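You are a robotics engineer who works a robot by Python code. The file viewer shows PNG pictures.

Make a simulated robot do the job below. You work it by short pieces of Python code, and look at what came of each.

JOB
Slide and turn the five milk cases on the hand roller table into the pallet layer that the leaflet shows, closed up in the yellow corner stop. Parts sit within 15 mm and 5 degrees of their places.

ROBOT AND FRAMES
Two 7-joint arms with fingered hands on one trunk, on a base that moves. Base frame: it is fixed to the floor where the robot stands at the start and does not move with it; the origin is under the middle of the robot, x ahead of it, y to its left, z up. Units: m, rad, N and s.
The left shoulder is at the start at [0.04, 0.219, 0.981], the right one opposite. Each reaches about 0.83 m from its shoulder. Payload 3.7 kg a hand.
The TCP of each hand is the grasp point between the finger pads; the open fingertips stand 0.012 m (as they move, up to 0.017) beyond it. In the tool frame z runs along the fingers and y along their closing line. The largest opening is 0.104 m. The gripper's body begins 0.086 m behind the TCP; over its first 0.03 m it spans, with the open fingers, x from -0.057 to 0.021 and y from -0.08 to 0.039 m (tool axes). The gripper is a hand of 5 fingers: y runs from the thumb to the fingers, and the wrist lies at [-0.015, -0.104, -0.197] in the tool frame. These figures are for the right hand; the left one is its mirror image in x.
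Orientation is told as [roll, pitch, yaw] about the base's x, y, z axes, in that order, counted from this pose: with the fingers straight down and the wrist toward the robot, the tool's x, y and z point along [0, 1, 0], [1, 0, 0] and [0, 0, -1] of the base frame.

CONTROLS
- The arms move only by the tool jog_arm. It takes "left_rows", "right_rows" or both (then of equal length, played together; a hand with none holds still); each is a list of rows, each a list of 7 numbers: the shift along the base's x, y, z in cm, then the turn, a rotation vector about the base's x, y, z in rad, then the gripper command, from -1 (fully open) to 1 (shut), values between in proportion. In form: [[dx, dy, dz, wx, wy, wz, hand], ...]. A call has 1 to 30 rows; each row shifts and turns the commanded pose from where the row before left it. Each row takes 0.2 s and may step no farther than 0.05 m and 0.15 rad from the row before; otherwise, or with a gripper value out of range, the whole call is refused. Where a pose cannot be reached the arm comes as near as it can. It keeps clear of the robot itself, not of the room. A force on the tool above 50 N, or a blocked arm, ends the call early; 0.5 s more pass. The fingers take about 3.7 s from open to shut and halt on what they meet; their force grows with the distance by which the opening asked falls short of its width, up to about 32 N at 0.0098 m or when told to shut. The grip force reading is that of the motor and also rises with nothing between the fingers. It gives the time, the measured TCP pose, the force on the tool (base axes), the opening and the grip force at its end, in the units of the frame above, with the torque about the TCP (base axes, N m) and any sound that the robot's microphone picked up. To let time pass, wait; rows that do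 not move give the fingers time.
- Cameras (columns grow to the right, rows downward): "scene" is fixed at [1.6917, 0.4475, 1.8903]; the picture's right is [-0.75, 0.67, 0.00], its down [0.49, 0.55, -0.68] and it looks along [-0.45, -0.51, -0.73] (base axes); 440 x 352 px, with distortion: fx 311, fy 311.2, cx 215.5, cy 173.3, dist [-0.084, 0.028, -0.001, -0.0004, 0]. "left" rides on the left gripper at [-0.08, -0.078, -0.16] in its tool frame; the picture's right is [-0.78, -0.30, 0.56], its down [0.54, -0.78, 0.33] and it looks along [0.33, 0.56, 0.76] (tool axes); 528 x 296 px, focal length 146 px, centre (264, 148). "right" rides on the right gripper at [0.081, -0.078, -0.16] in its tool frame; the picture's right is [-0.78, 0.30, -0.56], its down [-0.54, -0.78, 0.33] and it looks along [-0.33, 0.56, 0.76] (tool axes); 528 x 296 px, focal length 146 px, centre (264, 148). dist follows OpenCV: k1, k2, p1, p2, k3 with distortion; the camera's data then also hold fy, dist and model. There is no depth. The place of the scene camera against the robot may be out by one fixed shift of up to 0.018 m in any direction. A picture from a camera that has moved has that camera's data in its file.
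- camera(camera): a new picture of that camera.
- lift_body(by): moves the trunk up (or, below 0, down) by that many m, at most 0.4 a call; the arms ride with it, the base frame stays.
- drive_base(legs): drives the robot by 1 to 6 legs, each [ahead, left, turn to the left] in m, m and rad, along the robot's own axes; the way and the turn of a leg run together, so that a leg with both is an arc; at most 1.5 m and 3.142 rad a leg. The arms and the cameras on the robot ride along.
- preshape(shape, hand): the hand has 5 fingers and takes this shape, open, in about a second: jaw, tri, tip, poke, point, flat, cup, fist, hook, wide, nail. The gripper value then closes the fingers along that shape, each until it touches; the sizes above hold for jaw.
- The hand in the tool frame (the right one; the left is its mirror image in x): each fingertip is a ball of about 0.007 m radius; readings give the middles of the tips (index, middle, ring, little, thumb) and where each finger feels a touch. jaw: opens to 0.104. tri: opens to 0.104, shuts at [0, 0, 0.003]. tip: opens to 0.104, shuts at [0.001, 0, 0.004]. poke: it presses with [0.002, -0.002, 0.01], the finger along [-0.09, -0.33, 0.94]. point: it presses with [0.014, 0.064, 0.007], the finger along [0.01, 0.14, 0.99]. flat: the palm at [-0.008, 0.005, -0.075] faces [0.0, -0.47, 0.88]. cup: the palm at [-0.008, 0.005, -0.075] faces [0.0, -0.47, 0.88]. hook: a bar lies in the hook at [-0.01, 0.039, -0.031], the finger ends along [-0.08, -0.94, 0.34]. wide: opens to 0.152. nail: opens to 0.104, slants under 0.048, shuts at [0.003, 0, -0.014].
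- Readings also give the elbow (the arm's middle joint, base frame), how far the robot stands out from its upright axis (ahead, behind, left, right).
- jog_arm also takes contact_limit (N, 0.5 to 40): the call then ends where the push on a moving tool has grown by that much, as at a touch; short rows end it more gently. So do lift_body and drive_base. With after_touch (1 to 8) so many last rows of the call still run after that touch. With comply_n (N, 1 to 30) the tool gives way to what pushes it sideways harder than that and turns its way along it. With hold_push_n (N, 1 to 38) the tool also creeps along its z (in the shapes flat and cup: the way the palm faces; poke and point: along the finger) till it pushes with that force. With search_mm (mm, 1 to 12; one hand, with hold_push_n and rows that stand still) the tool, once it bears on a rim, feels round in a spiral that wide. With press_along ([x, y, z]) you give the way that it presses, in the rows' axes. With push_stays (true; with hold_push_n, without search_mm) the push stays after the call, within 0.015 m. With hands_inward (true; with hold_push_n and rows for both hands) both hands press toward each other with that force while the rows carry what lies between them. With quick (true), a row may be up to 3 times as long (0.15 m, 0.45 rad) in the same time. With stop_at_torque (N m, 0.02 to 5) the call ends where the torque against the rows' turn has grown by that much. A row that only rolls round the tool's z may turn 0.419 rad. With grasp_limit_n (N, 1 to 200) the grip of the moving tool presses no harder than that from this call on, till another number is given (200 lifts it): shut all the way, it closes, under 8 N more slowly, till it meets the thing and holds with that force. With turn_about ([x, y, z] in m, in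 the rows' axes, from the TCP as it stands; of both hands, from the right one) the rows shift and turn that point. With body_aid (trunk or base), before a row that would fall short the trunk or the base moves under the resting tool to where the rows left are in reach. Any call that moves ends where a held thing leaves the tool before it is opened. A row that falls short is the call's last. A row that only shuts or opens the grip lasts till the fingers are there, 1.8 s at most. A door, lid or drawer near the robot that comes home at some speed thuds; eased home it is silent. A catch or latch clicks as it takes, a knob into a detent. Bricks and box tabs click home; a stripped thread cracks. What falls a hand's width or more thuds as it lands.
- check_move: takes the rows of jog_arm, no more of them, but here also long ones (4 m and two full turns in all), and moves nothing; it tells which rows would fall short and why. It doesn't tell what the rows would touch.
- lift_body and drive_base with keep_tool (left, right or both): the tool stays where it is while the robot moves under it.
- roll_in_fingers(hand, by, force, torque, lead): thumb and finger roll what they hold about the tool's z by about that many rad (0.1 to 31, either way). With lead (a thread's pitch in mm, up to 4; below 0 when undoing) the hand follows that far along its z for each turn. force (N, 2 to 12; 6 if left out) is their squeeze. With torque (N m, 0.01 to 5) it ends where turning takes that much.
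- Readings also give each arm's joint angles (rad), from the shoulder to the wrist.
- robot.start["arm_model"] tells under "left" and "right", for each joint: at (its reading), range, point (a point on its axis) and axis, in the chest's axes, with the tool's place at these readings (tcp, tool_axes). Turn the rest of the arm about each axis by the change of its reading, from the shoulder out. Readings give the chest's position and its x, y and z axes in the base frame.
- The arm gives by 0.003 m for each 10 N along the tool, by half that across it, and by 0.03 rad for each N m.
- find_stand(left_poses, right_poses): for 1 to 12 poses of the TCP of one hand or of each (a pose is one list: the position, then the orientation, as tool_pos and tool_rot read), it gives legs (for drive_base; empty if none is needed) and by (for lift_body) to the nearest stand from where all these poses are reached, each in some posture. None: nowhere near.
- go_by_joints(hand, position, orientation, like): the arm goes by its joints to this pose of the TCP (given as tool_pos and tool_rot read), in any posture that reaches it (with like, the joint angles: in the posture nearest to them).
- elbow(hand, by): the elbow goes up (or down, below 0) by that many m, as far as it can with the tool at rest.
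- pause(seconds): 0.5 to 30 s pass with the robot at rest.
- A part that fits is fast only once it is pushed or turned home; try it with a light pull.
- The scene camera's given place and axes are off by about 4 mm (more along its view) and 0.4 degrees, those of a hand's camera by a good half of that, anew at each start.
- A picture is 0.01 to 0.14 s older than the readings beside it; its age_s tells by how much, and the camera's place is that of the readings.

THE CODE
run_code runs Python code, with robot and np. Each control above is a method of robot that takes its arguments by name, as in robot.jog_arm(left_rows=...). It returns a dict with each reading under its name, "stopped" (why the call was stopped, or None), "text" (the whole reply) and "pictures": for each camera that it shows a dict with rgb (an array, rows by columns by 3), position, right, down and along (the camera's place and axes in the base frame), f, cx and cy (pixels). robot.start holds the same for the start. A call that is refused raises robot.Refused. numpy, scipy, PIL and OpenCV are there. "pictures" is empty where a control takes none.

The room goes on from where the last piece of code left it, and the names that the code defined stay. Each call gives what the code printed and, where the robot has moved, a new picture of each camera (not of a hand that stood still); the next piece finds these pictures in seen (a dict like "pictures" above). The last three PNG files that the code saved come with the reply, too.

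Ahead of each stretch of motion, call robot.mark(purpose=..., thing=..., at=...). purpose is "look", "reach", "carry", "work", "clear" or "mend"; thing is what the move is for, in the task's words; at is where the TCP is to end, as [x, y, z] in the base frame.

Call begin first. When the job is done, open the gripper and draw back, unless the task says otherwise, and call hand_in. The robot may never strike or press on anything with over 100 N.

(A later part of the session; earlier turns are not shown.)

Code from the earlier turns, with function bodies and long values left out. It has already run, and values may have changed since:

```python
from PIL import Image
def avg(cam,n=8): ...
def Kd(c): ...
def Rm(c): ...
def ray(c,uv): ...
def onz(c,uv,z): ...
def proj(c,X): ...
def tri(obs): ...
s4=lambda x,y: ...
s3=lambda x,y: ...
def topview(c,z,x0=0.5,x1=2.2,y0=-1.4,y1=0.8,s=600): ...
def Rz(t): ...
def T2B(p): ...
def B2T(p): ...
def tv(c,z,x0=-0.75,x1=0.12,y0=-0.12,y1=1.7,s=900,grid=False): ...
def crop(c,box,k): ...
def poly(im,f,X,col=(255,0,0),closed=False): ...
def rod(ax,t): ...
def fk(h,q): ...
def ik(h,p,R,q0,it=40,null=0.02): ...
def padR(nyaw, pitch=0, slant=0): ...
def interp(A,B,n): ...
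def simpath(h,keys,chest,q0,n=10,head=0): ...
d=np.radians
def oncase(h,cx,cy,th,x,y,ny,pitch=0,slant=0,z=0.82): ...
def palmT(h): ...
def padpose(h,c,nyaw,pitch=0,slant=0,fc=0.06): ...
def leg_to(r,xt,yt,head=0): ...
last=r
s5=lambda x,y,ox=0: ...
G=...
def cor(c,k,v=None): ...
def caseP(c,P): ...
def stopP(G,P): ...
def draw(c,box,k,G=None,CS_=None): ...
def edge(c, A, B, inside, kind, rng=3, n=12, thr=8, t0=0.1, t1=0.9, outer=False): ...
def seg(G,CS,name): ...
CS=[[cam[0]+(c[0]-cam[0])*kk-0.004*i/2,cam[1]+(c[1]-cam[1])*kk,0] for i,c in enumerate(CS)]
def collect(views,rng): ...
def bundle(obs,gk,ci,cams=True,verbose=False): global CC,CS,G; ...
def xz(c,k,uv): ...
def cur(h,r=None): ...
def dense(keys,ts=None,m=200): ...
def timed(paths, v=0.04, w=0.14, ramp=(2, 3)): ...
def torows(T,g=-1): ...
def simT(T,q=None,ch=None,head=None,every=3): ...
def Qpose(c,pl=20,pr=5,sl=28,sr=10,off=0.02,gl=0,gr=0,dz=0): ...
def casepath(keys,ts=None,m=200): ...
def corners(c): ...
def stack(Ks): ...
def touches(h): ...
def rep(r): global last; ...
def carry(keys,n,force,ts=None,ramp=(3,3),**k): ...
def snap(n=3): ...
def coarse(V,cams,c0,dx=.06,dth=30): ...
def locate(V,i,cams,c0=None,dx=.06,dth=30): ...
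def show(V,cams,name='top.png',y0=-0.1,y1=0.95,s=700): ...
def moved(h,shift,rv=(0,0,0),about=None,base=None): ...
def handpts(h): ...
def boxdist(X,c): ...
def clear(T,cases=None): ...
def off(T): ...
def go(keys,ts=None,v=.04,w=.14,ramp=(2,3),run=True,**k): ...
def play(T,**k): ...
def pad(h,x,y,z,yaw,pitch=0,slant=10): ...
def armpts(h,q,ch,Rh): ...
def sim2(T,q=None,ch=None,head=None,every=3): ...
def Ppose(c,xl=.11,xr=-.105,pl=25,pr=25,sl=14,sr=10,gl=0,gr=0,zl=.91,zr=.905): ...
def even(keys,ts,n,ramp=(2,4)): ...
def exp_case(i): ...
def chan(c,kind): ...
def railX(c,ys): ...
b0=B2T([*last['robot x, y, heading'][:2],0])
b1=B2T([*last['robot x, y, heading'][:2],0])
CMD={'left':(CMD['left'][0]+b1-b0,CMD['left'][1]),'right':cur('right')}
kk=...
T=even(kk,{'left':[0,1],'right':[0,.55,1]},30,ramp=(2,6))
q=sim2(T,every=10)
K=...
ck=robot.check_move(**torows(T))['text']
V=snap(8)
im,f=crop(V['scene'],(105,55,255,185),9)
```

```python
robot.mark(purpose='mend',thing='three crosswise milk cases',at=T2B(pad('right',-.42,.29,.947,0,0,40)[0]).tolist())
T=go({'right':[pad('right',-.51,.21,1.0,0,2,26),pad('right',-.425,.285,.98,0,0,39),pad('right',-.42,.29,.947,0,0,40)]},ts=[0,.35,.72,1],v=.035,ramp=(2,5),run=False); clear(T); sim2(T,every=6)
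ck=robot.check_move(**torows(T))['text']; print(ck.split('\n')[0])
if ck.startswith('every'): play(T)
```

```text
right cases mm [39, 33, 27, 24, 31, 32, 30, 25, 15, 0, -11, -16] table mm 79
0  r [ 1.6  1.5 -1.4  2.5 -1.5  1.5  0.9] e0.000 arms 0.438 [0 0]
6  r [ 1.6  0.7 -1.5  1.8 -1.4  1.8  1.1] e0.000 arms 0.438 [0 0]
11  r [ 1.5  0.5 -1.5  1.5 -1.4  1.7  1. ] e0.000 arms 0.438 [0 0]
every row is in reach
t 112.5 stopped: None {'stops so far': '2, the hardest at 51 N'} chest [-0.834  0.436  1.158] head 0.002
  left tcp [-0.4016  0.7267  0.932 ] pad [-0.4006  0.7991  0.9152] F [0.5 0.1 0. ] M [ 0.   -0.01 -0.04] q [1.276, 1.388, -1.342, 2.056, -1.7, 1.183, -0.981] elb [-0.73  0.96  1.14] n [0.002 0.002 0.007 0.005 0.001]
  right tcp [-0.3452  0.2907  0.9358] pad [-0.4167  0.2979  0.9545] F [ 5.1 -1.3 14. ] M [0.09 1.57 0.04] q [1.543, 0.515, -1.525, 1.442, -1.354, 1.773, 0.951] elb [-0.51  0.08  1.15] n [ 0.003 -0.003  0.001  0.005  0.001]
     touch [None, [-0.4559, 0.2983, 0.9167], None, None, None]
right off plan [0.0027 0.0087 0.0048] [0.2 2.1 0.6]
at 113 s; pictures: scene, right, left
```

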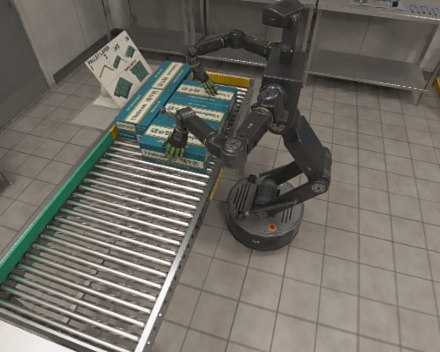

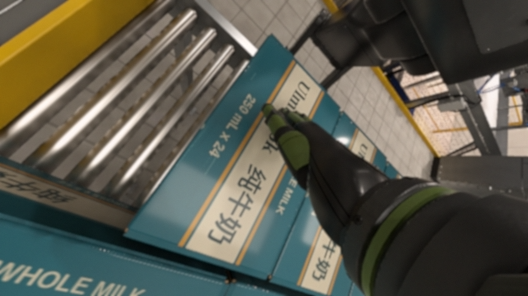

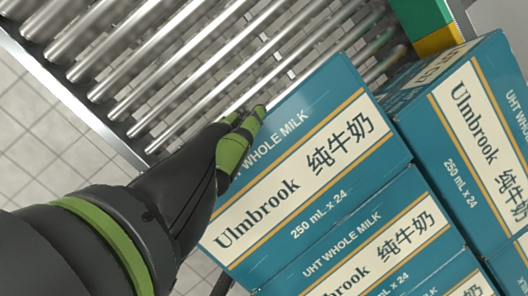

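```python
CMD['left']=cur('left')
kk={'left':[pad('left',-.40,.775,.912,-90,20,10),pad('left',-.40,.612,.912,-90,20,10)],'right':[pad('right',-.417,.275,.936,0,0,41),pad('right',-.417,.112,.936,0,0,41)]}
T=even(kk,[0,.13,1],26,ramp=(1,3))
ck=robot.check_move(**torows(T))['text']; print(ck.split('\n')[0])
robot.mark(purpose='work',thing='three crosswise milk cases',at=T2B(pad('left',-.40,.6,.912,-90,20,10)[0]).tolist())
if ck.startswith('every'):
    play(T); V=snap()
    y=touches('left'); y=np.mean([t[1] for t in y if t]) if y else .64
    for i,o in((2,.5025),(3,.3015),(4,.1005)): locate(V,i,['scene'],(-.387,y-o,0),dx=.024,dth=3)
    show(V,['left','right','scene'],y0=-.1,y1=.8,s=650)
```

```text
left max step 0.008 m 0.040 rad
right max step 0.010 m 0.007 rad
every row is in reach
t 118.2 stopped: None {'stops so far': '2, the hardest at 51 N'} chest [-0.837  0.444  1.161] head 0.002
  left tcp [-0.4024  0.5615  0.9346] pad [-0.3998  0.6333  0.9158] F [ 0.4 32.5 -1.5] M [1.17 0.02 0.02] q [1.328, 0.944, -1.403, 2.176, -1.934, 1.323, -0.436] elb [-0.6   0.9   1.12] n [0.002 0.002 0.004 0.003 0.001]
     touch [[-0.368, 0.6373, 0.8863], [-0.4021, 0.637, 0.9168], [-0.4096, 0.6367, 0.8717], [-0.4398, 0.6369, 0.8876], None]
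  right tcp [-0.3496  0.115   0.9315] pad [-0.4197  0.1228  0.9549] F [-3.8  5.7 27.3] M [ 0.36  2.95 -0.55] q [1.524, 0.85, -1.538, 1.349, -1.395, 1.868, 0.539] elb [-0.57 -0.01  1.15] n [0.001 0.001 0.001 0.005 0.001]
     touch [None, [-0.4569, 0.1253, 0.9179], None, None, None]
left off plan [ 0.0017  0.02   -0.0002] [3.3 0.3 1.2]
right off plan [-0.0044  0.011   0.0128] [ 0.9  4.9 -0.1]
case 3 ['scene'] [-0.3841  0.1394] 0.5 deg [('f', 6), ('n', 6), ('l', 12), ('r', 9)]
case 4 ['scene'] [-0.3868  0.3381] 0.8 deg [('n', 6), ('l', 8), ('r', 9)]
case 5 ['scene'] [-0.382   0.5375] 1.0 deg [('f', 6), ('n', 6), ('l', 6), ('r', 8)]
at 118 s; pictures: scene, right, left, top.png
```

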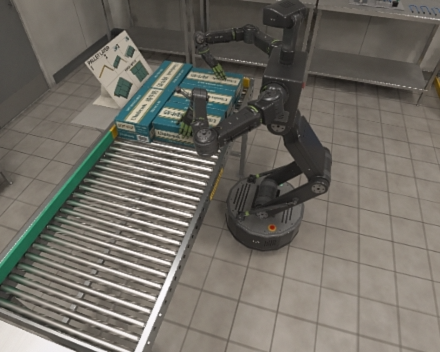

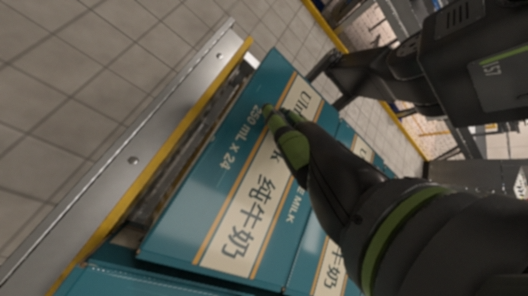

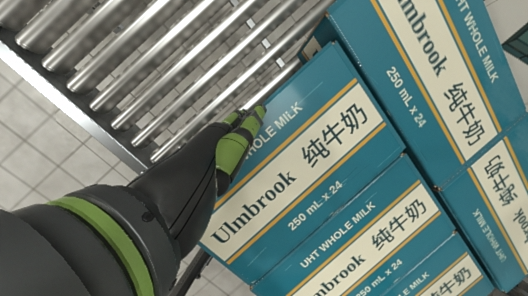

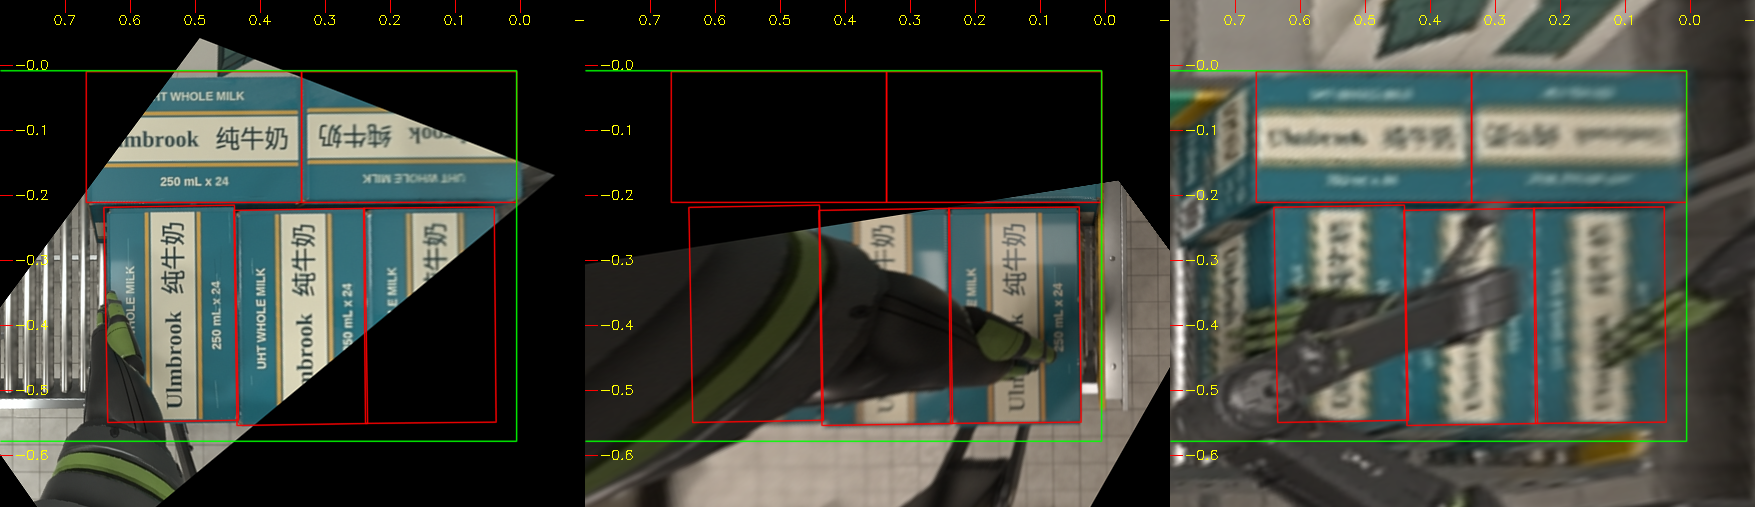

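```python
T=even({'left':[pad('left',-.40,.576,.912,-90,20,10)],'right':[pad('right',-.417,.076,.936,0,0,41)]},[0,1],9,ramp=(1,4))
play(T); V=snap()
y=np.mean([t[1] for t in touches('left') if t])
for i,o in((2,.5025),(3,.3015),(4,.1005)): locate(V,i,['scene'],(-.387,y-o,0),dx=.015,dth=3)
show(V,['left','right','scene'],y0=-.1,y1=.8,s=650)
im,f=crop(V['right'],(60,0,360,296),4); Image.fromarray(im).save('r.png')
```

```text
left max step 0.006 m 0.000 rad
right max step 0.006 m 0.000 rad
t 121.4 stopped: None {'stops so far': '2, the hardest at 51 N'} chest [-0.836  0.443  1.16 ] head 0.002
  left tcp [-0.4038  0.5252  0.9345] pad [-0.4011  0.597   0.9157] F [-0.  32.1 -0.5] M [ 1.26 -0.    0.  ] q [1.332, 0.827, -1.41, 2.161, -1.969, 1.363, -0.346] elb [-0.58  0.88  1.11] n [0.001 0.002 0.003 0.001 0.001]
     touch [[-0.3689, 0.6029, 0.8858], None, [-0.4095, 0.6022, 0.8705], [-0.4409, 0.6014, 0.8866], None]
  right tcp [-0.3474  0.0796  0.9291] pad [-0.4173  0.0871  0.9529] F [-1.6  3.4 27.7] M [ 0.31  3.06 -0.45] q [1.524, 0.887, -1.541, 1.292, -1.422, 1.885, 0.438] elb [-0.58 -0.02  1.15] n [0.001 0.    0.001 0.005 0.001]
     touch [None, [-0.4571, 0.0883, 0.9177], None, None, None]
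left off plan [ 0.0003  0.0198 -0.0003] [3.2 0.2 1.1]
right off plan [-0.0022  0.0116  0.0104] [0.9 5.2 0.1]
case 3 ['scene'] [-0.3836  0.1037] 0.5 deg [('f', 6), ('n', 6), ('l', 12), ('r', 9)]
case 4 ['scene'] [-0.3865  0.302 ] 0.3 deg [('f', 4), ('n', 6), ('l', 8), ('r', 8)]
case 5 ['scene'] [-0.3798  0.5023] 0.7 deg [('f', 6), ('n', 3), ('l', 7), ('r', 8)]
at 121 s; pictures: scene, right, left, top.png, r.png
```

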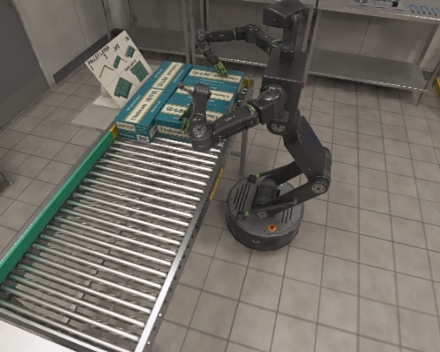

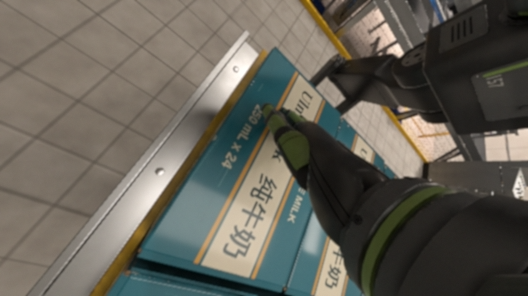

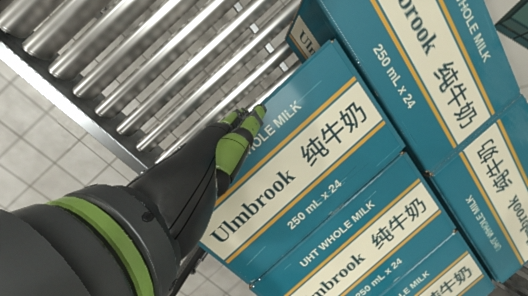

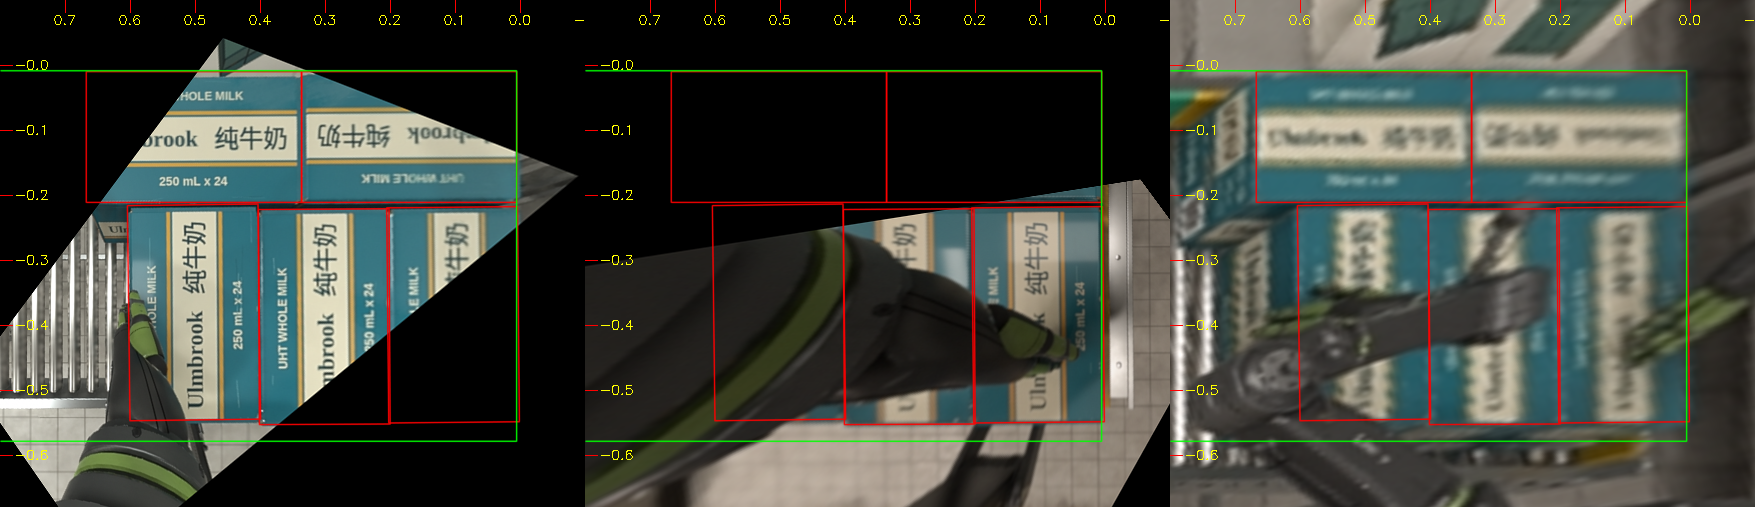

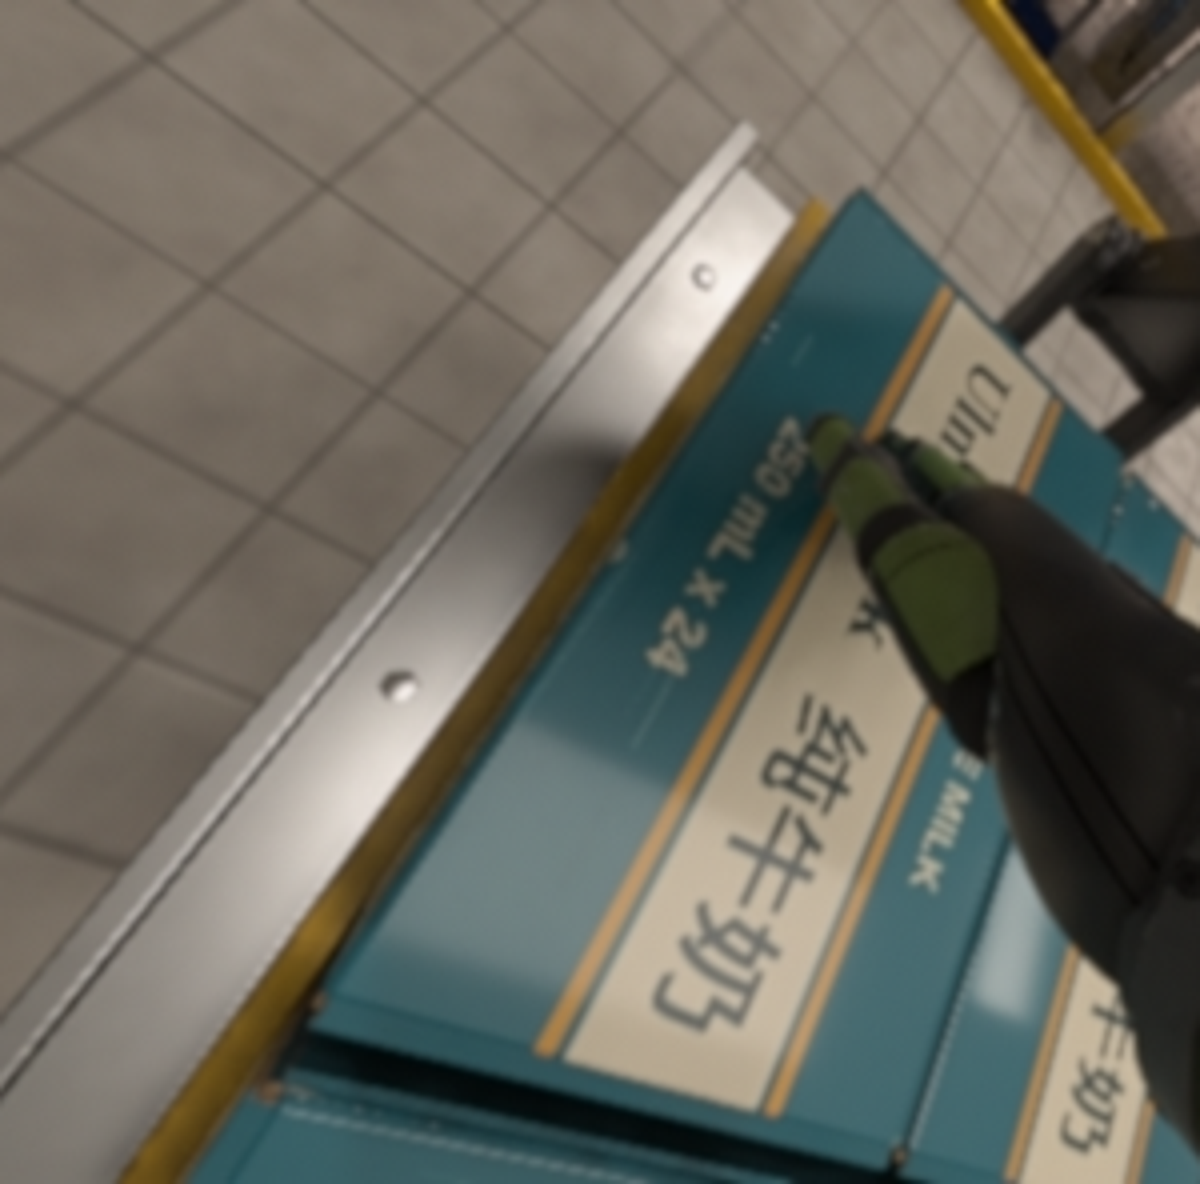

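```python
T=even({'left':[pad('left',-.40,.569,.912,-90,20,10)],'right':[pad('right',-.417,.069,.936,0,0,41)]},[0,1],3,ramp=(0,1))
play(T)
```

```text
left max step 0.003 m 0.000 rad
right max step 0.003 m 0.000 rad
t 122.5 stopped: None {'stops so far': '2, the hardest at 51 N'} chest [-0.837  0.446  1.16 ] head 0.004
  left tcp [-0.4037  0.5249  0.9331] pad [-0.4015  0.5968  0.9146] F [ 0.6 42.6 -0.8] M [ 1.29 -0.02 -0.07] q [1.333, 0.81, -1.412, 2.159, -1.979, 1.379, -0.326] elb [-0.57  0.87  1.11] n [ 0.001 -0.001  0.    -0.     0.001]
     touch [[-0.3791, 0.6027, 0.9115], None, [-0.4261, 0.6017, 0.9176], [-0.4407, 0.6023, 0.8848], None]
  right tcp [-0.348   0.0757  0.9319] pad [-0.418   0.0837  0.9554] F [-3.9  6.1 26. ] M [ 0.41  2.79 -0.6 ] q [1.524, 0.904, -1.539, 1.293, -1.426, 1.883, 0.424] elb [-0.58 -0.02  1.15] n [0.001 0.001 0.001 0.005 0.001]
     touch [None, [-0.4565, 0.0882, 0.9187], None, None, None]
left off plan [ 0.0005  0.0264 -0.0017] [3.5 0.2 1.5]
right off plan [-0.0028  0.0147  0.0132] [ 0.9  4.9 -0.3]
at 122 s; pictures: scene, right
```

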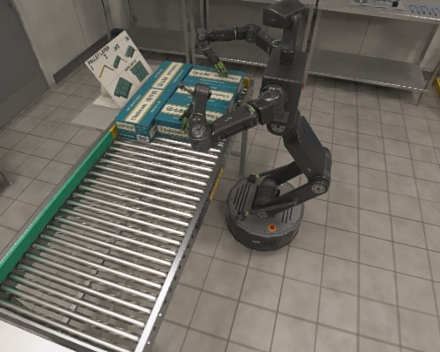

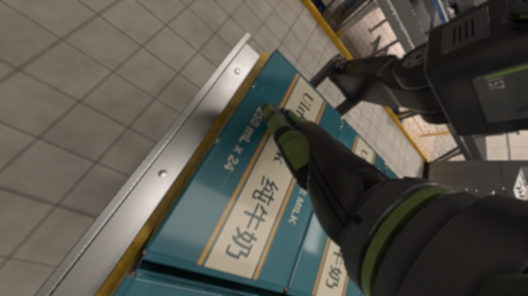

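```python
CS[2]=[-.3836,.1025,0]; CS[3]=[-.3865,.302,0]; CS[4]=[-.381,.502,0]; b_=.1; G['b']=b_
kk={'right':[pad('right',-.43,.088,.985,0,0,38),pad('right',-.545,.092,.995,0,0,22),pad('right',-.572,.093,.955,0,0,15),pad('right',-.562,.093,.918,0,0,12),pad('right',-.522,.093,.916,0,0,11)],
    'left':[pad('left',-.40,.62,.916,-90,20,10),pad('left',-.42,.72,.98,-90,22,11),pad('left',-.43,.78,1.03,-90,24,12),pad('left',-.43,.78,1.03,-90,24,12)]}
T=even(kk,{'right':[0,.15,.37,.5,.63,1],'left':[0,.17,.45,.75,1]},20,ramp=(1,3)); clear(T); sim2(T,every=5)
ck=robot.check_move(**torows(T))['text']; print(ck.split('\n')[0])
if ck.startswith('every'):
    robot.mark(purpose='work',thing='third milk case',at=T2B(T['right'][0][-1]).tolist())
    play(T); V=snap()
    for i in(2,3,4): locate(V,i,['scene'],dx=.012,dth=2)
```

```text
right max step 0.038 m 0.084 rad
left max step 0.027 m 0.010 rad
right cases mm [-26, -15, 5, 19, 26, 29, 28, 27, 26, 22, 19, 12, 6, 2, -4, -9, -15, -21, -26, -30, -32] table mm 19
left cases mm [-39, -31, -16, 1, 20, 40, 63, 85, 106, 124, 142, 160, 176, 187, 192, 192, 192, 192, 192, 192, 192] table mm 51
0  r [ 1.5  1.  -1.5  1.3 -1.5  1.8  0.4] e0.000 l [ 1.3  0.8 -1.4  2.1 -2.   1.3 -0.3] e0.000 arms 0.438 [0 0]
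5  r [ 1.6  1.2 -1.5  1.8 -1.4  1.8  0.6] e0.000 l [ 1.3  1.  -1.4  2.2 -1.9  1.3 -0.5] e0.000 arms 0.438 [0 0]
10  r [ 1.6  1.6 -1.5  2.4 -1.7  1.5  0.8] e0.000 l [ 1.4  1.3 -1.2  2.2 -1.6  1.3 -0.8] e0.000 arms 0.438 [0 0]
15  r [ 1.5  1.6 -1.6  2.4 -1.8  1.3  0.8] e0.000 l [ 1.5  1.5 -1.2  2.2 -1.5  1.4 -0.9] e0.000 arms 0.438 [0 0]
20  r [ 1.5  1.5 -1.6  2.3 -1.8  1.3  0.8] e0.000 l [ 1.5  1.5 -1.2  2.2 -1.5  1.4 -0.9] e0.000 arms 0.438 [0 0]
every row is in reach
t 127.8 stopped: None {'stops so far': '2, the hardest at 51 N'} chest [-0.839  0.434  1.16 ] head 0.002
  left tcp [-0.4359  0.7095  1.0503] pad [-0.4293  0.7806  1.03  ] F [0.1 0.5 0. ] M [-0.01 -0.01 -0.02] q [1.429, 1.468, -1.143, 2.169, -1.475, 1.363, -0.998] elb [-0.75  0.97  1.16] n [ 0.001 -0.001  0.002  0.005  0.001]
  right tcp [-0.4631  0.0902  0.9363] pad [-0.5348  0.0966  0.9181] F [-22.   -0.8   0.8] M [0.03 0.86 0.51] q [1.419, 1.497, -1.48, 2.328, -1.773, 1.401, 0.834] elb [-0.75 -0.1   1.16] n [-0.001  0.001  0.001 -0.003 -0.001]
     touch [[-0.5416, 0.0763, 0.9112], [-0.5414, 0.0987, 0.87], [-0.5415, 0.1192, 0.8793], [-0.5426, 0.1431, 0.9054], [-0.5357, 0.0481, 0.9178]]
right off plan [-0.0119  0.0052 -0.0006] [-0.3  2.2  1.2]
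left off plan [0.0007 0.0007 0.0003] [-0.2  0.1 -0. ]
case 3 ['scene'] [-0.3734  0.1029] 0.2 deg [('f', 6), ('l', 12), ('r', 12)]
case 4 ['scene'] [-0.3863  0.3001] -0.5 deg [('f', 5), ('n', 6), ('l', 5), ('r', 10)]
case 5 ['scene'] [-0.3787  0.5022] 0.2 deg [('f', 6), ('l', 6), ('r', 4)]
at 128 s; pictures: scene, right, left
```

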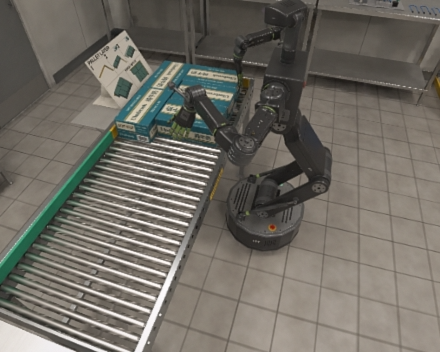

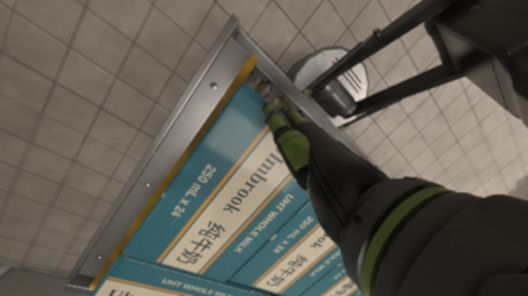

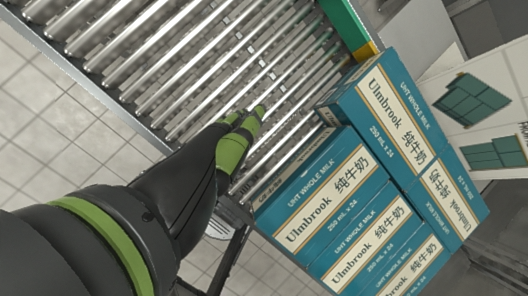

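```python
for nm,y0_,y1_ in(('fourth milk case',.093,.292),('fifth milk case',.292,.492)):
    kk={'right':[pad('right',-.562,y0_+.02,.918,0,0,17),pad('right',-.568,(y0_+y1_)/2,.92,0,0,19),pad('right',-.558,y1_-.004,.918,0,0,14),pad('right',-.519,y1_,.916,0,0,11)]}
    T=even(kk,[0,.18,.38,.6,1],16,ramp=(1,3)); sim2(T,every=8)
    ck=robot.check_move(**torows(T))['text']; print(ck.split('\n')[0])
    if not ck.startswith('every'): break
    robot.mark(purpose='work',thing=nm,at=T2B(T['right'][0][-1]).tolist())
    r=play(T); xs=[t[0] for t in touches('right')[:4] if t]
    if r['stopped'] or not xs or np.median(xs)<-.5445: break
V=snap()
for i in(2,3,4): locate(V,i,['scene','left'],(-.376,.1025+.2*(i-2),0),dx=.012,dth=2)
show(V,['left','right','scene'],y0=-.1,y1=.8,s=650)
```

```text
right max step 0.039 m 0.047 rad
0  r [ 1.4  1.5 -1.5  2.3 -1.8  1.4  0.8] e0.000 arms 0.438 [0 0]
8  r [ 1.4  0.9 -1.5  2.4 -1.8  1.6  1.6] e0.000 arms 0.438 [0 0]
16  r [ 1.5  0.8 -1.5  2.3 -1.9  1.6  1.5] e0.000 arms 0.438 [0 0]
every row is in reach
t 131.5 stopped: None {'stops so far': '2, the hardest at 51 N'} chest [-0.84   0.433  1.16 ] head 0.002
  left tcp [-0.4347  0.7103  1.052 ] pad [-0.4282  0.7815  1.0318] F [ 0.4 -0.5 -0.2] M [-0.01  0.01 -0.02] q [1.429, 1.47, -1.143, 2.169, -1.473, 1.363, -0.998] elb [-0.75  0.97  1.16] n [ 0.001 -0.001  0.002  0.005  0.001]
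  right tcp [-0.463   0.2895  0.9367] pad [-0.5348  0.2946  0.9185] F [-25.3  -1.2  -1.6] M [-0.07  0.7   0.66] q [1.508, 0.768, -1.573, 2.354, -1.834, 1.58, 1.555] elb [-0.55  0.01  1.15] n [-0.001  0.001 -0.    -0.003  0.001]
     touch [[-0.5414, 0.2746, 0.9148], [-0.5425, 0.2962, 0.9176], [-0.5414, 0.3174, 0.8795], [-0.5412, 0.3412, 0.905], None]
right off plan [-0.0148  0.0055 -0.0002] [-0.8  2.3  2.1]
right max step 0.039 m 0.047 rad
0  r [ 1.5  0.8 -1.6  2.3 -1.9  1.6  1.6] e0.000 arms 0.438 [0 0]
8  r [ 1.5  0.1 -1.6  2.  -1.8  1.6  1.9] e0.000 arms 0.297 [ 0 19]
16  r [ 1.6  0.1 -1.6  1.9 -1.8  1.6  1.8] e0.000 arms 0.283 [25 22]
every row is in reach
t 135.2 stopped: None {'stops so far': '2, the hardest at 51 N'} chest [-0.84   0.436  1.161] head 0.002
  left tcp [-0.435   0.7107  1.052 ] pad [-0.4285  0.7819  1.0318] F [ 0.8  0.8 -0.3] M [ 0.02 -0.02  0.01] q [1.431, 1.468, -1.143, 2.173, -1.475, 1.365, -0.993] elb [-0.75  0.97  1.16] n [ 0.001 -0.001  0.002  0.005  0.001]
  right tcp [-0.4623  0.4929  0.9371] pad [-0.534   0.4978  0.9184] F [-26.2  -1.1  -0.2] M [-0.08  0.77  0.64] q [1.525, 0.063, -1.587, 1.908, -1.819, 1.627, 1.806] elb [-0.48  0.22  1.14] n [-0.004 -0.001 -0.001 -0.003 -0.   ]
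     touch [[-0.5416, 0.4774, 0.915], [-0.5425, 0.4994, 0.9177], [-0.5416, 0.5216, 0.88], [-0.5423, 0.5449, 0.9047], [-0.5326, 0.4499, 0.9181]]
right off plan [-0.0141  0.0089  0.0002] [-0.7  1.8  2.3]
case 3 ['scene'] [-0.3744  0.1028] 0.5 deg [('f', 6), ('n', 6), ('l', 8), ('r', 9)]
case 3 ['left'] [-0.378  0.098] 0.2 deg [('f', 6), ('l', 10), ('r', 8)]
case 3 ['scene', 'left'] [-0.3772  0.0984] 0.3 deg [('f', 6), ('n', 6), ('l', 8), ('r', 9), ('f', 6), ('l', 10), ('r', 8)]
case 4 ['scene'] [-0.3762  0.3016] -0.6 deg [('f', 4), ('n', 6), ('l', 3), ('r', 8)]
case 4 ['left'] [-0.3793  0.2995] 0.3 deg [('f', 6), ('n', 6), ('l', 12), ('r', 12)]
case 4 ['scene', 'left'] [-0.3788  0.2995] 0.3 deg [('f', 5), ('n', 6), ('l', 3), ('r', 8), ('f', 6), ('n', 6), ('l', 12), ('r', 12)]
case 5 ['scene'] [-0.3742  0.5036] -0.1 deg [('f', 6), ('l', 6), ('r', 4)]
case 5 ['left'] [-0.3796  0.5009] 0.1 deg [('f', 6), ('n', 6), ('l', 12), ('r', 12)]
case 5 ['scene', 'left'] [-0.3794  0.5012] 0.2 deg [('f', 6), ('l', 6), ('r', 4), ('f', 6), ('n', 6), ('l', 12), ('r', 12)]
at 135 s; pictures: scene, right, top.png
```

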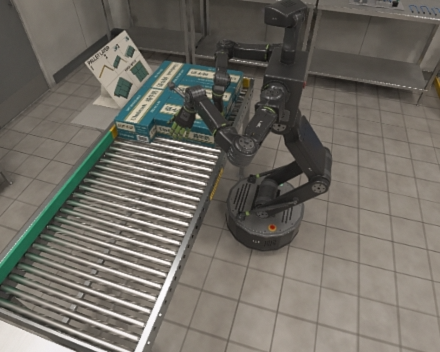

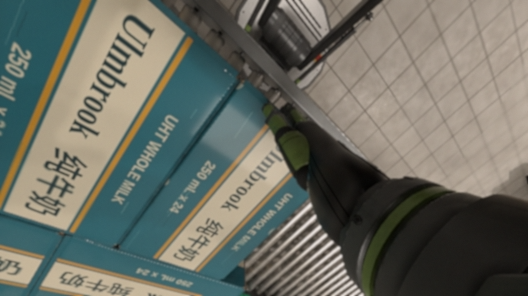

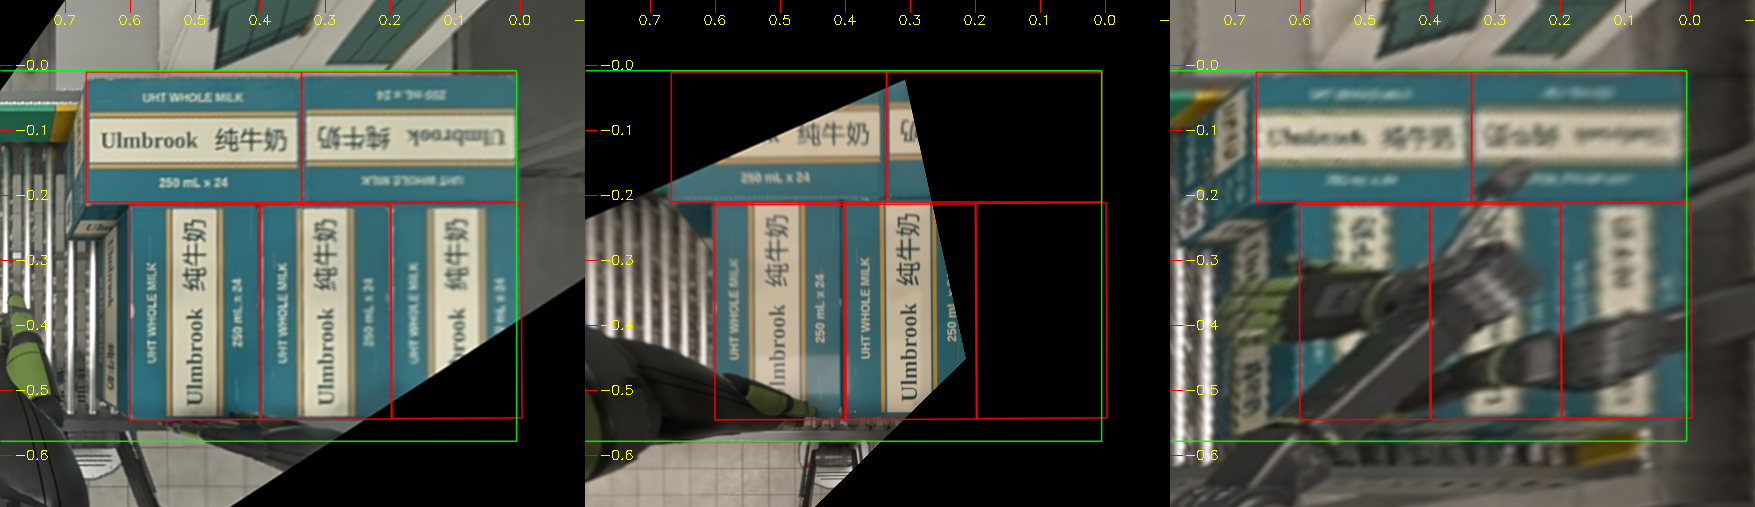

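```python
kk={'right':[pad('right',-.562,.49,.925,0,0,12),pad('right',-.59,.46,1.01,5,0,15),pad('right',-.605,.42,1.10,12,0,20)]}
T=even(kk,[0,.22,.6,1],10,ramp=(1,3)); clear(T); sim2(T,every=5)
ck=robot.check_move(**torows(T))['text']; print(ck.split('\n')[0])
if ck.startswith('every'):
    robot.mark(purpose='clear',thing='pallet layer',at=T2B(T['right'][0][-1]).tolist())
    play(T); V=snap(6)
    tg=[(-.110,.170,d(90)),(-.110,.501,d(-90)),(-.376,.104,0),(-.376,.303,0),(-.376,.502,0)]
    for i in range(5): locate(V,i,['scene','left','right'],tg[i],dx=.012,dth=2)
    CS[:]=[list(t) for t in tg]; show(V,['left','right','scene'],y0=-.1,y1=.8,s=650)
    im,f=crop(V['left'],(220,0,528,296),4); Image.fromarray(im).save('l.png')
    im,f=crop(V['right'],(0,0,360,296),4); Image.fromarray(im).save('r.png')
```

```text
right max step 0.034 m 0.045 rad
right cases mm [-30, -16, 8, 22, 35, 58, 83, 109, 129, 142, 149] table mm 23
0  r [ 1.5  0.1 -1.6  1.9 -1.9  1.6  1.8] e0.000 arms 0.285 [25 22]
5  r [ 1.7  0.1 -1.4  2.1 -1.6  1.7  1.9] e0.000 arms 0.287 [ 0 21]
10  r [ 1.8  0.2 -1.2  2.1 -1.2  1.8  1.7] e0.000 arms 0.317 [ 0 25]
every row is in reach
t 138.5 stopped: None {'stops so far': '2, the hardest at 51 N'} chest [-0.834  0.436  1.162] head 0.002
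  left tcp [-0.4341  0.7098  1.0503] pad [-0.4274  0.781   1.0302] F [-0.2 -0.1 -0.6] M [-0.01  0.02 -0.02] q [1.424, 1.473, -1.138, 2.178, -1.48, 1.36, -0.995] elb [-0.75  0.97  1.17] n [ 0.001 -0.001  0.002  0.005  0.001]
  right tcp [-0.5286  0.4355  1.1082] pad [-0.6018  0.4279  1.0985] F [-0.1 -0.1  0.6] M [-0.05 -0.02 -0.01] q [1.934, 0.239, -1.293, 2.072, -1.169, 1.719, 1.696] elb [-0.5   0.16  1.28] n [0.002 0.002 0.001 0.001 0.001]
right off plan [ 0.0032  0.0081 -0.0014] [-0.5 -0.2  0.1]
case 1 ['scene'] [-0.1076  0.1688] 89.6 deg [('f', 6), ('n', 6), ('l', 12), ('r', 12)]
case 1 ['left'] [-0.1087  0.1698] 90.2 deg [('f', 6), ('n', 6), ('l', 12), ('r', 12)]
case 1 ['right'] [-0.103   0.1754] 90.7 deg [('f', 6), ('l', 7), ('r', 5)]
case 1 ['scene', 'left', 'right'] [-0.1082  0.1697] 89.9 deg [('f', 6), ('n', 6), ('l', 12), ('r', 12), ('f', 6), ('n', 6), ('l', 12), ('r', 12), ('l', 3), ('r', 5)]
case 2 ['scene'] [-0.111   0.5071] -89.9 deg [('f', 6), ('n', 6), ('l', 12), ('r', 12)]
case 2 ['left'] [-0.1135  0.5035] -89.5 deg [('f', 6), ('n', 6), ('l', 12), ('r', 12)]
case 2 ['right'] [-0.1086  0.5072] -89.7 deg [('f', 6), ('n', 6), ('l', 12), ('r', 12)]
case 2 ['scene', 'left', 'right'] [-0.1112  0.5045] -90.0 deg [('f', 6), ('n', 6), ('l', 12), ('r', 12), ('f', 6), ('n', 6), ('l', 12), ('r', 12), ('f', 6), ('n', 6), ('l', 12), ('r', 12)]
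case 3 ['scene'] [-0.3734  0.103 ] 0.2 deg [('f', 6), ('l', 12), ('r', 12)]
case 3 ['left'] [-0.3757  0.0982] 0.0 deg [('f', 6), ('l', 10), ('r', 7)]
case 3 ['right'] [-0.374  0.102] 0.4 deg [('f', 2), ('n', 4), ('l', 12)]
case 3 ['scene', 'left', 'right'] [-0.3742  0.1019] 0.3 deg [('f', 6), ('l', 12), ('r', 12), ('f', 6), ('l', 10), ('r', 7), ('f', 2), ('n', 3), ('l', 12)]
case 4 ['scene'] [-0.3757  0.3006] -0.4 deg [('f', 5), ('n', 6), ('l', 6), ('r', 12)]
case 4 ['left'] [-0.3777  0.2997] 0.2 deg [('f', 6), ('n', 6), ('l', 12), ('r', 12)]
case 4 ['right'] [-0.3747  0.3039] 0.4 deg [('f', 6), ('n', 6), ('l', 12), ('r', 12)]
case 4 ['scene', 'left', 'right'] [-0.3757  0.3032] 0.5 deg [('f', 4), ('n', 6), ('l', 6), ('r', 11), ('f', 6), ('n', 6), ('l', 12), ('r', 12), ('f', 6), ('n', 6), ('l', 12), ('r', 10)]
case 5 ['scene'] [-0.3743  0.5041] -0.5 deg [('f', 6), ('l', 7), ('r', 4)]
case 5 ['left'] [-0.3782  0.5012] 0.0 deg [('f', 6), ('n', 6), ('l', 12), ('r', 12)]
case 5 ['right'] [-0.3755  0.5063] 0.3 deg [('f', 6), ('n', 6), ('l', 12), ('r', 12)]
case 5 ['scene', 'left', 'right'] [-0.3768  0.5056] 0.3 deg [('f', 6), ('l', 6), ('r', 4), ('f', 6), ('n', 6), ('l', 9), ('r', 12), ('f', 6), ('n', 6), ('l', 12), ('r', 12)]
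at 138 s; pictures: scene, right, left, top.png, l.png, r.png
```

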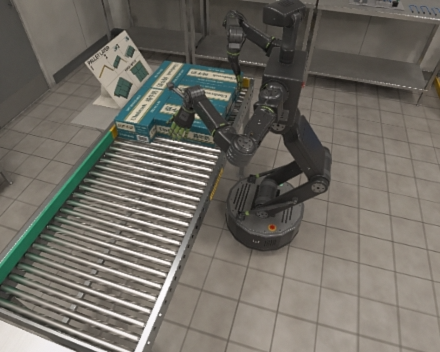

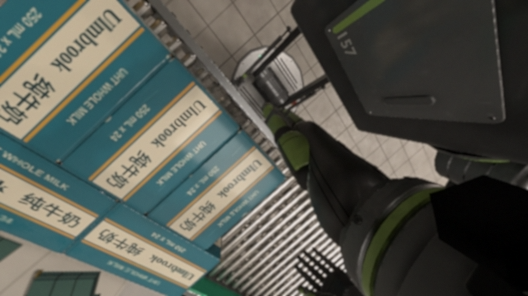

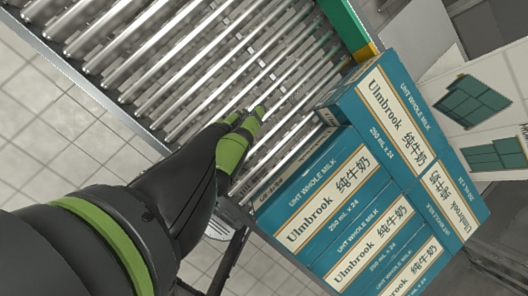

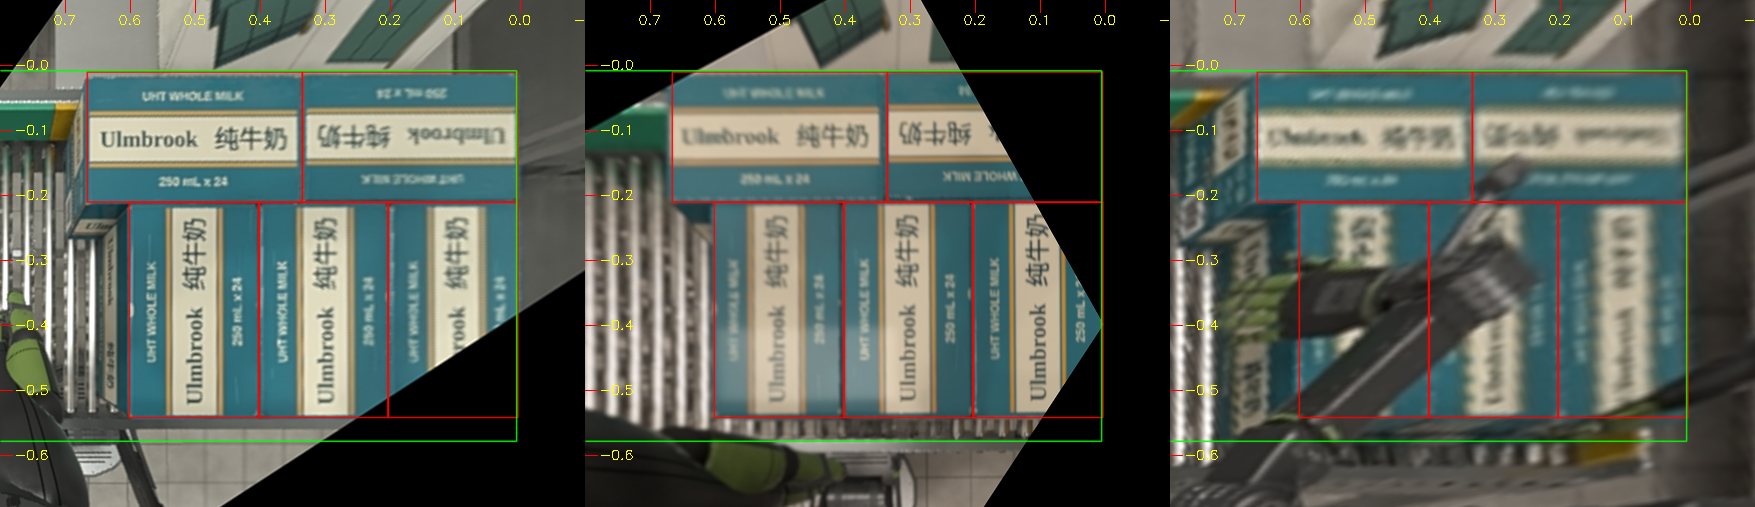

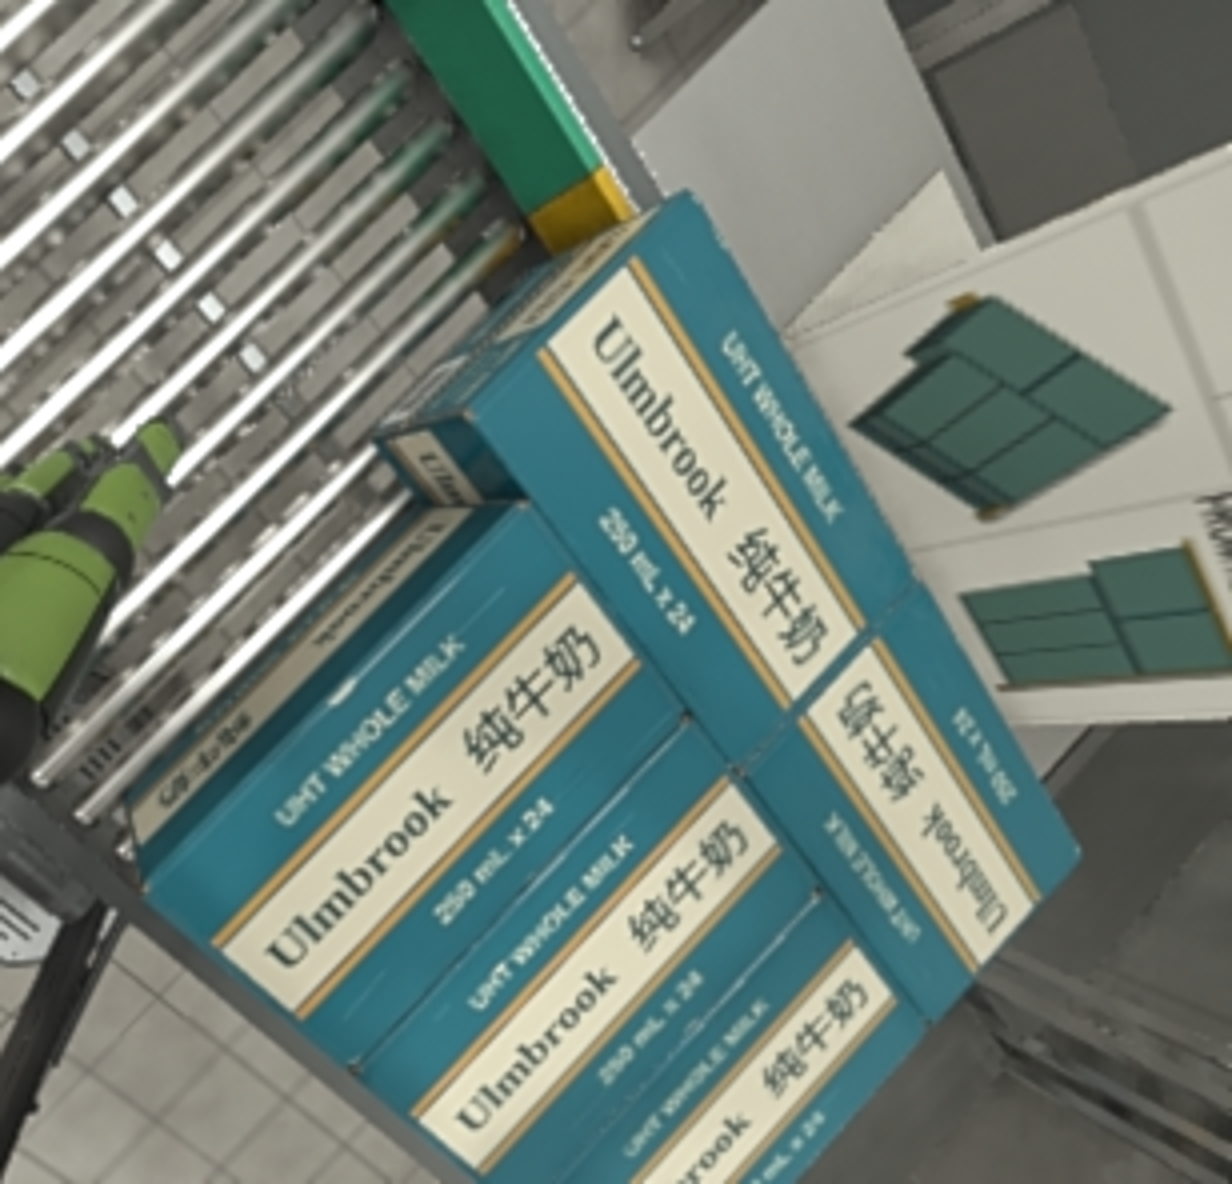

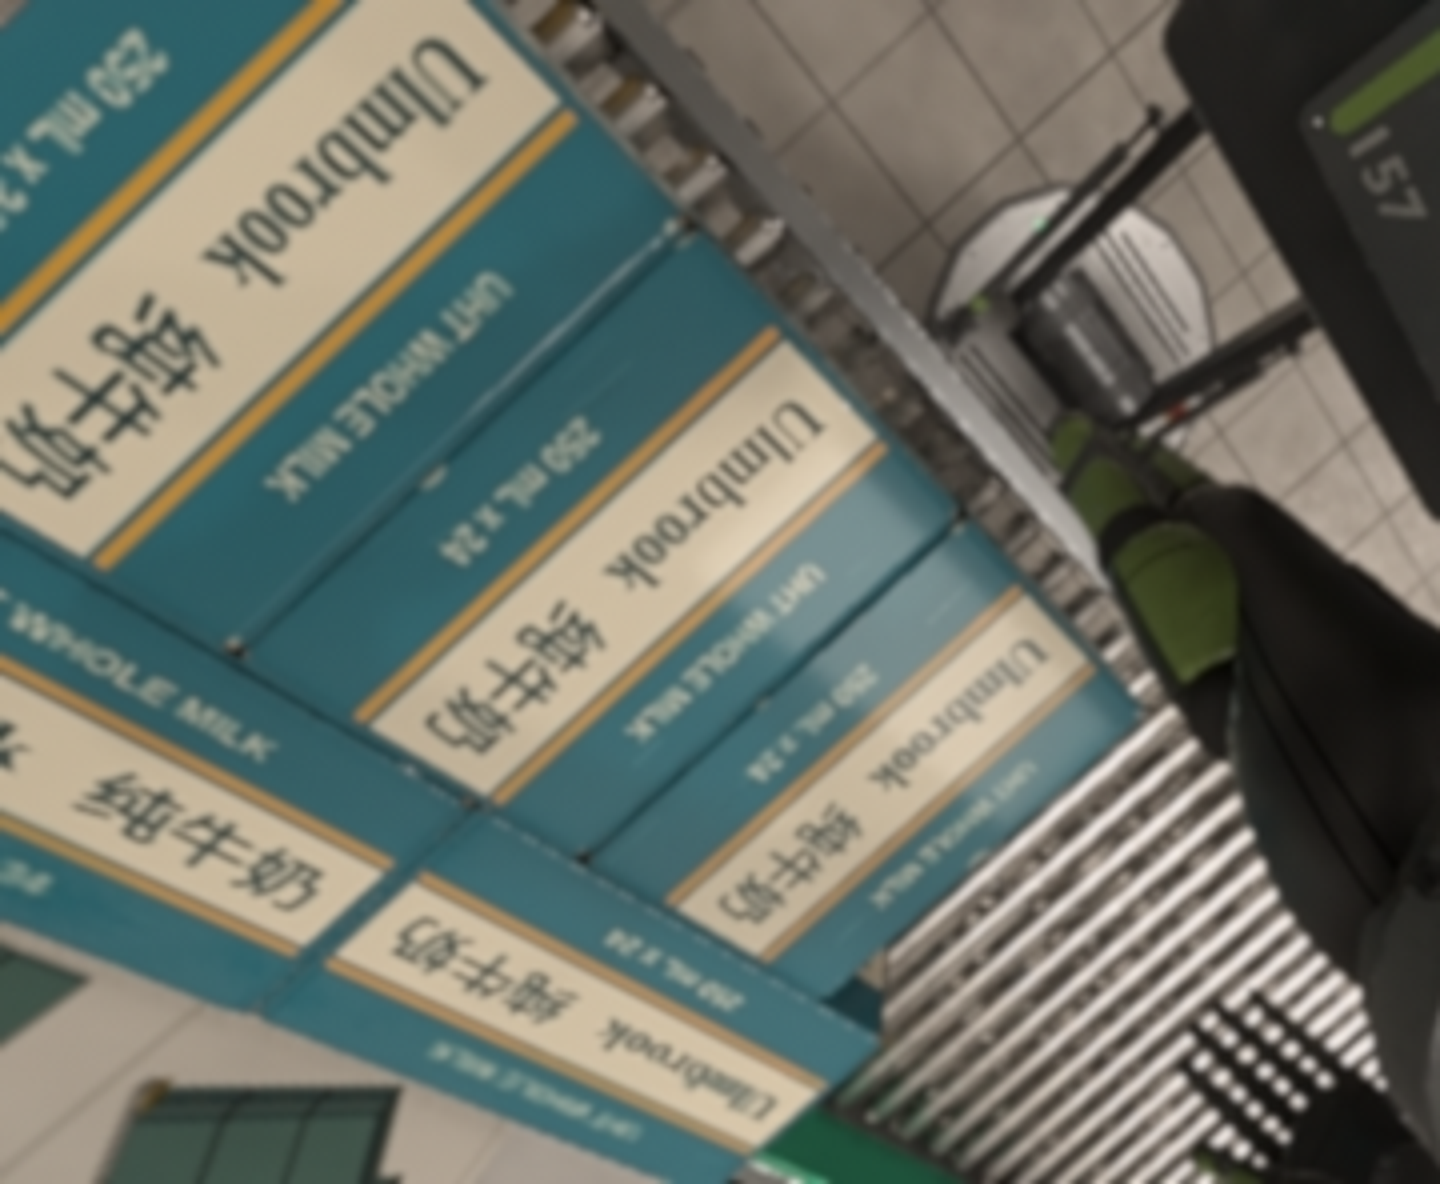

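Request:
hand_in()

```text
Handed in.
```

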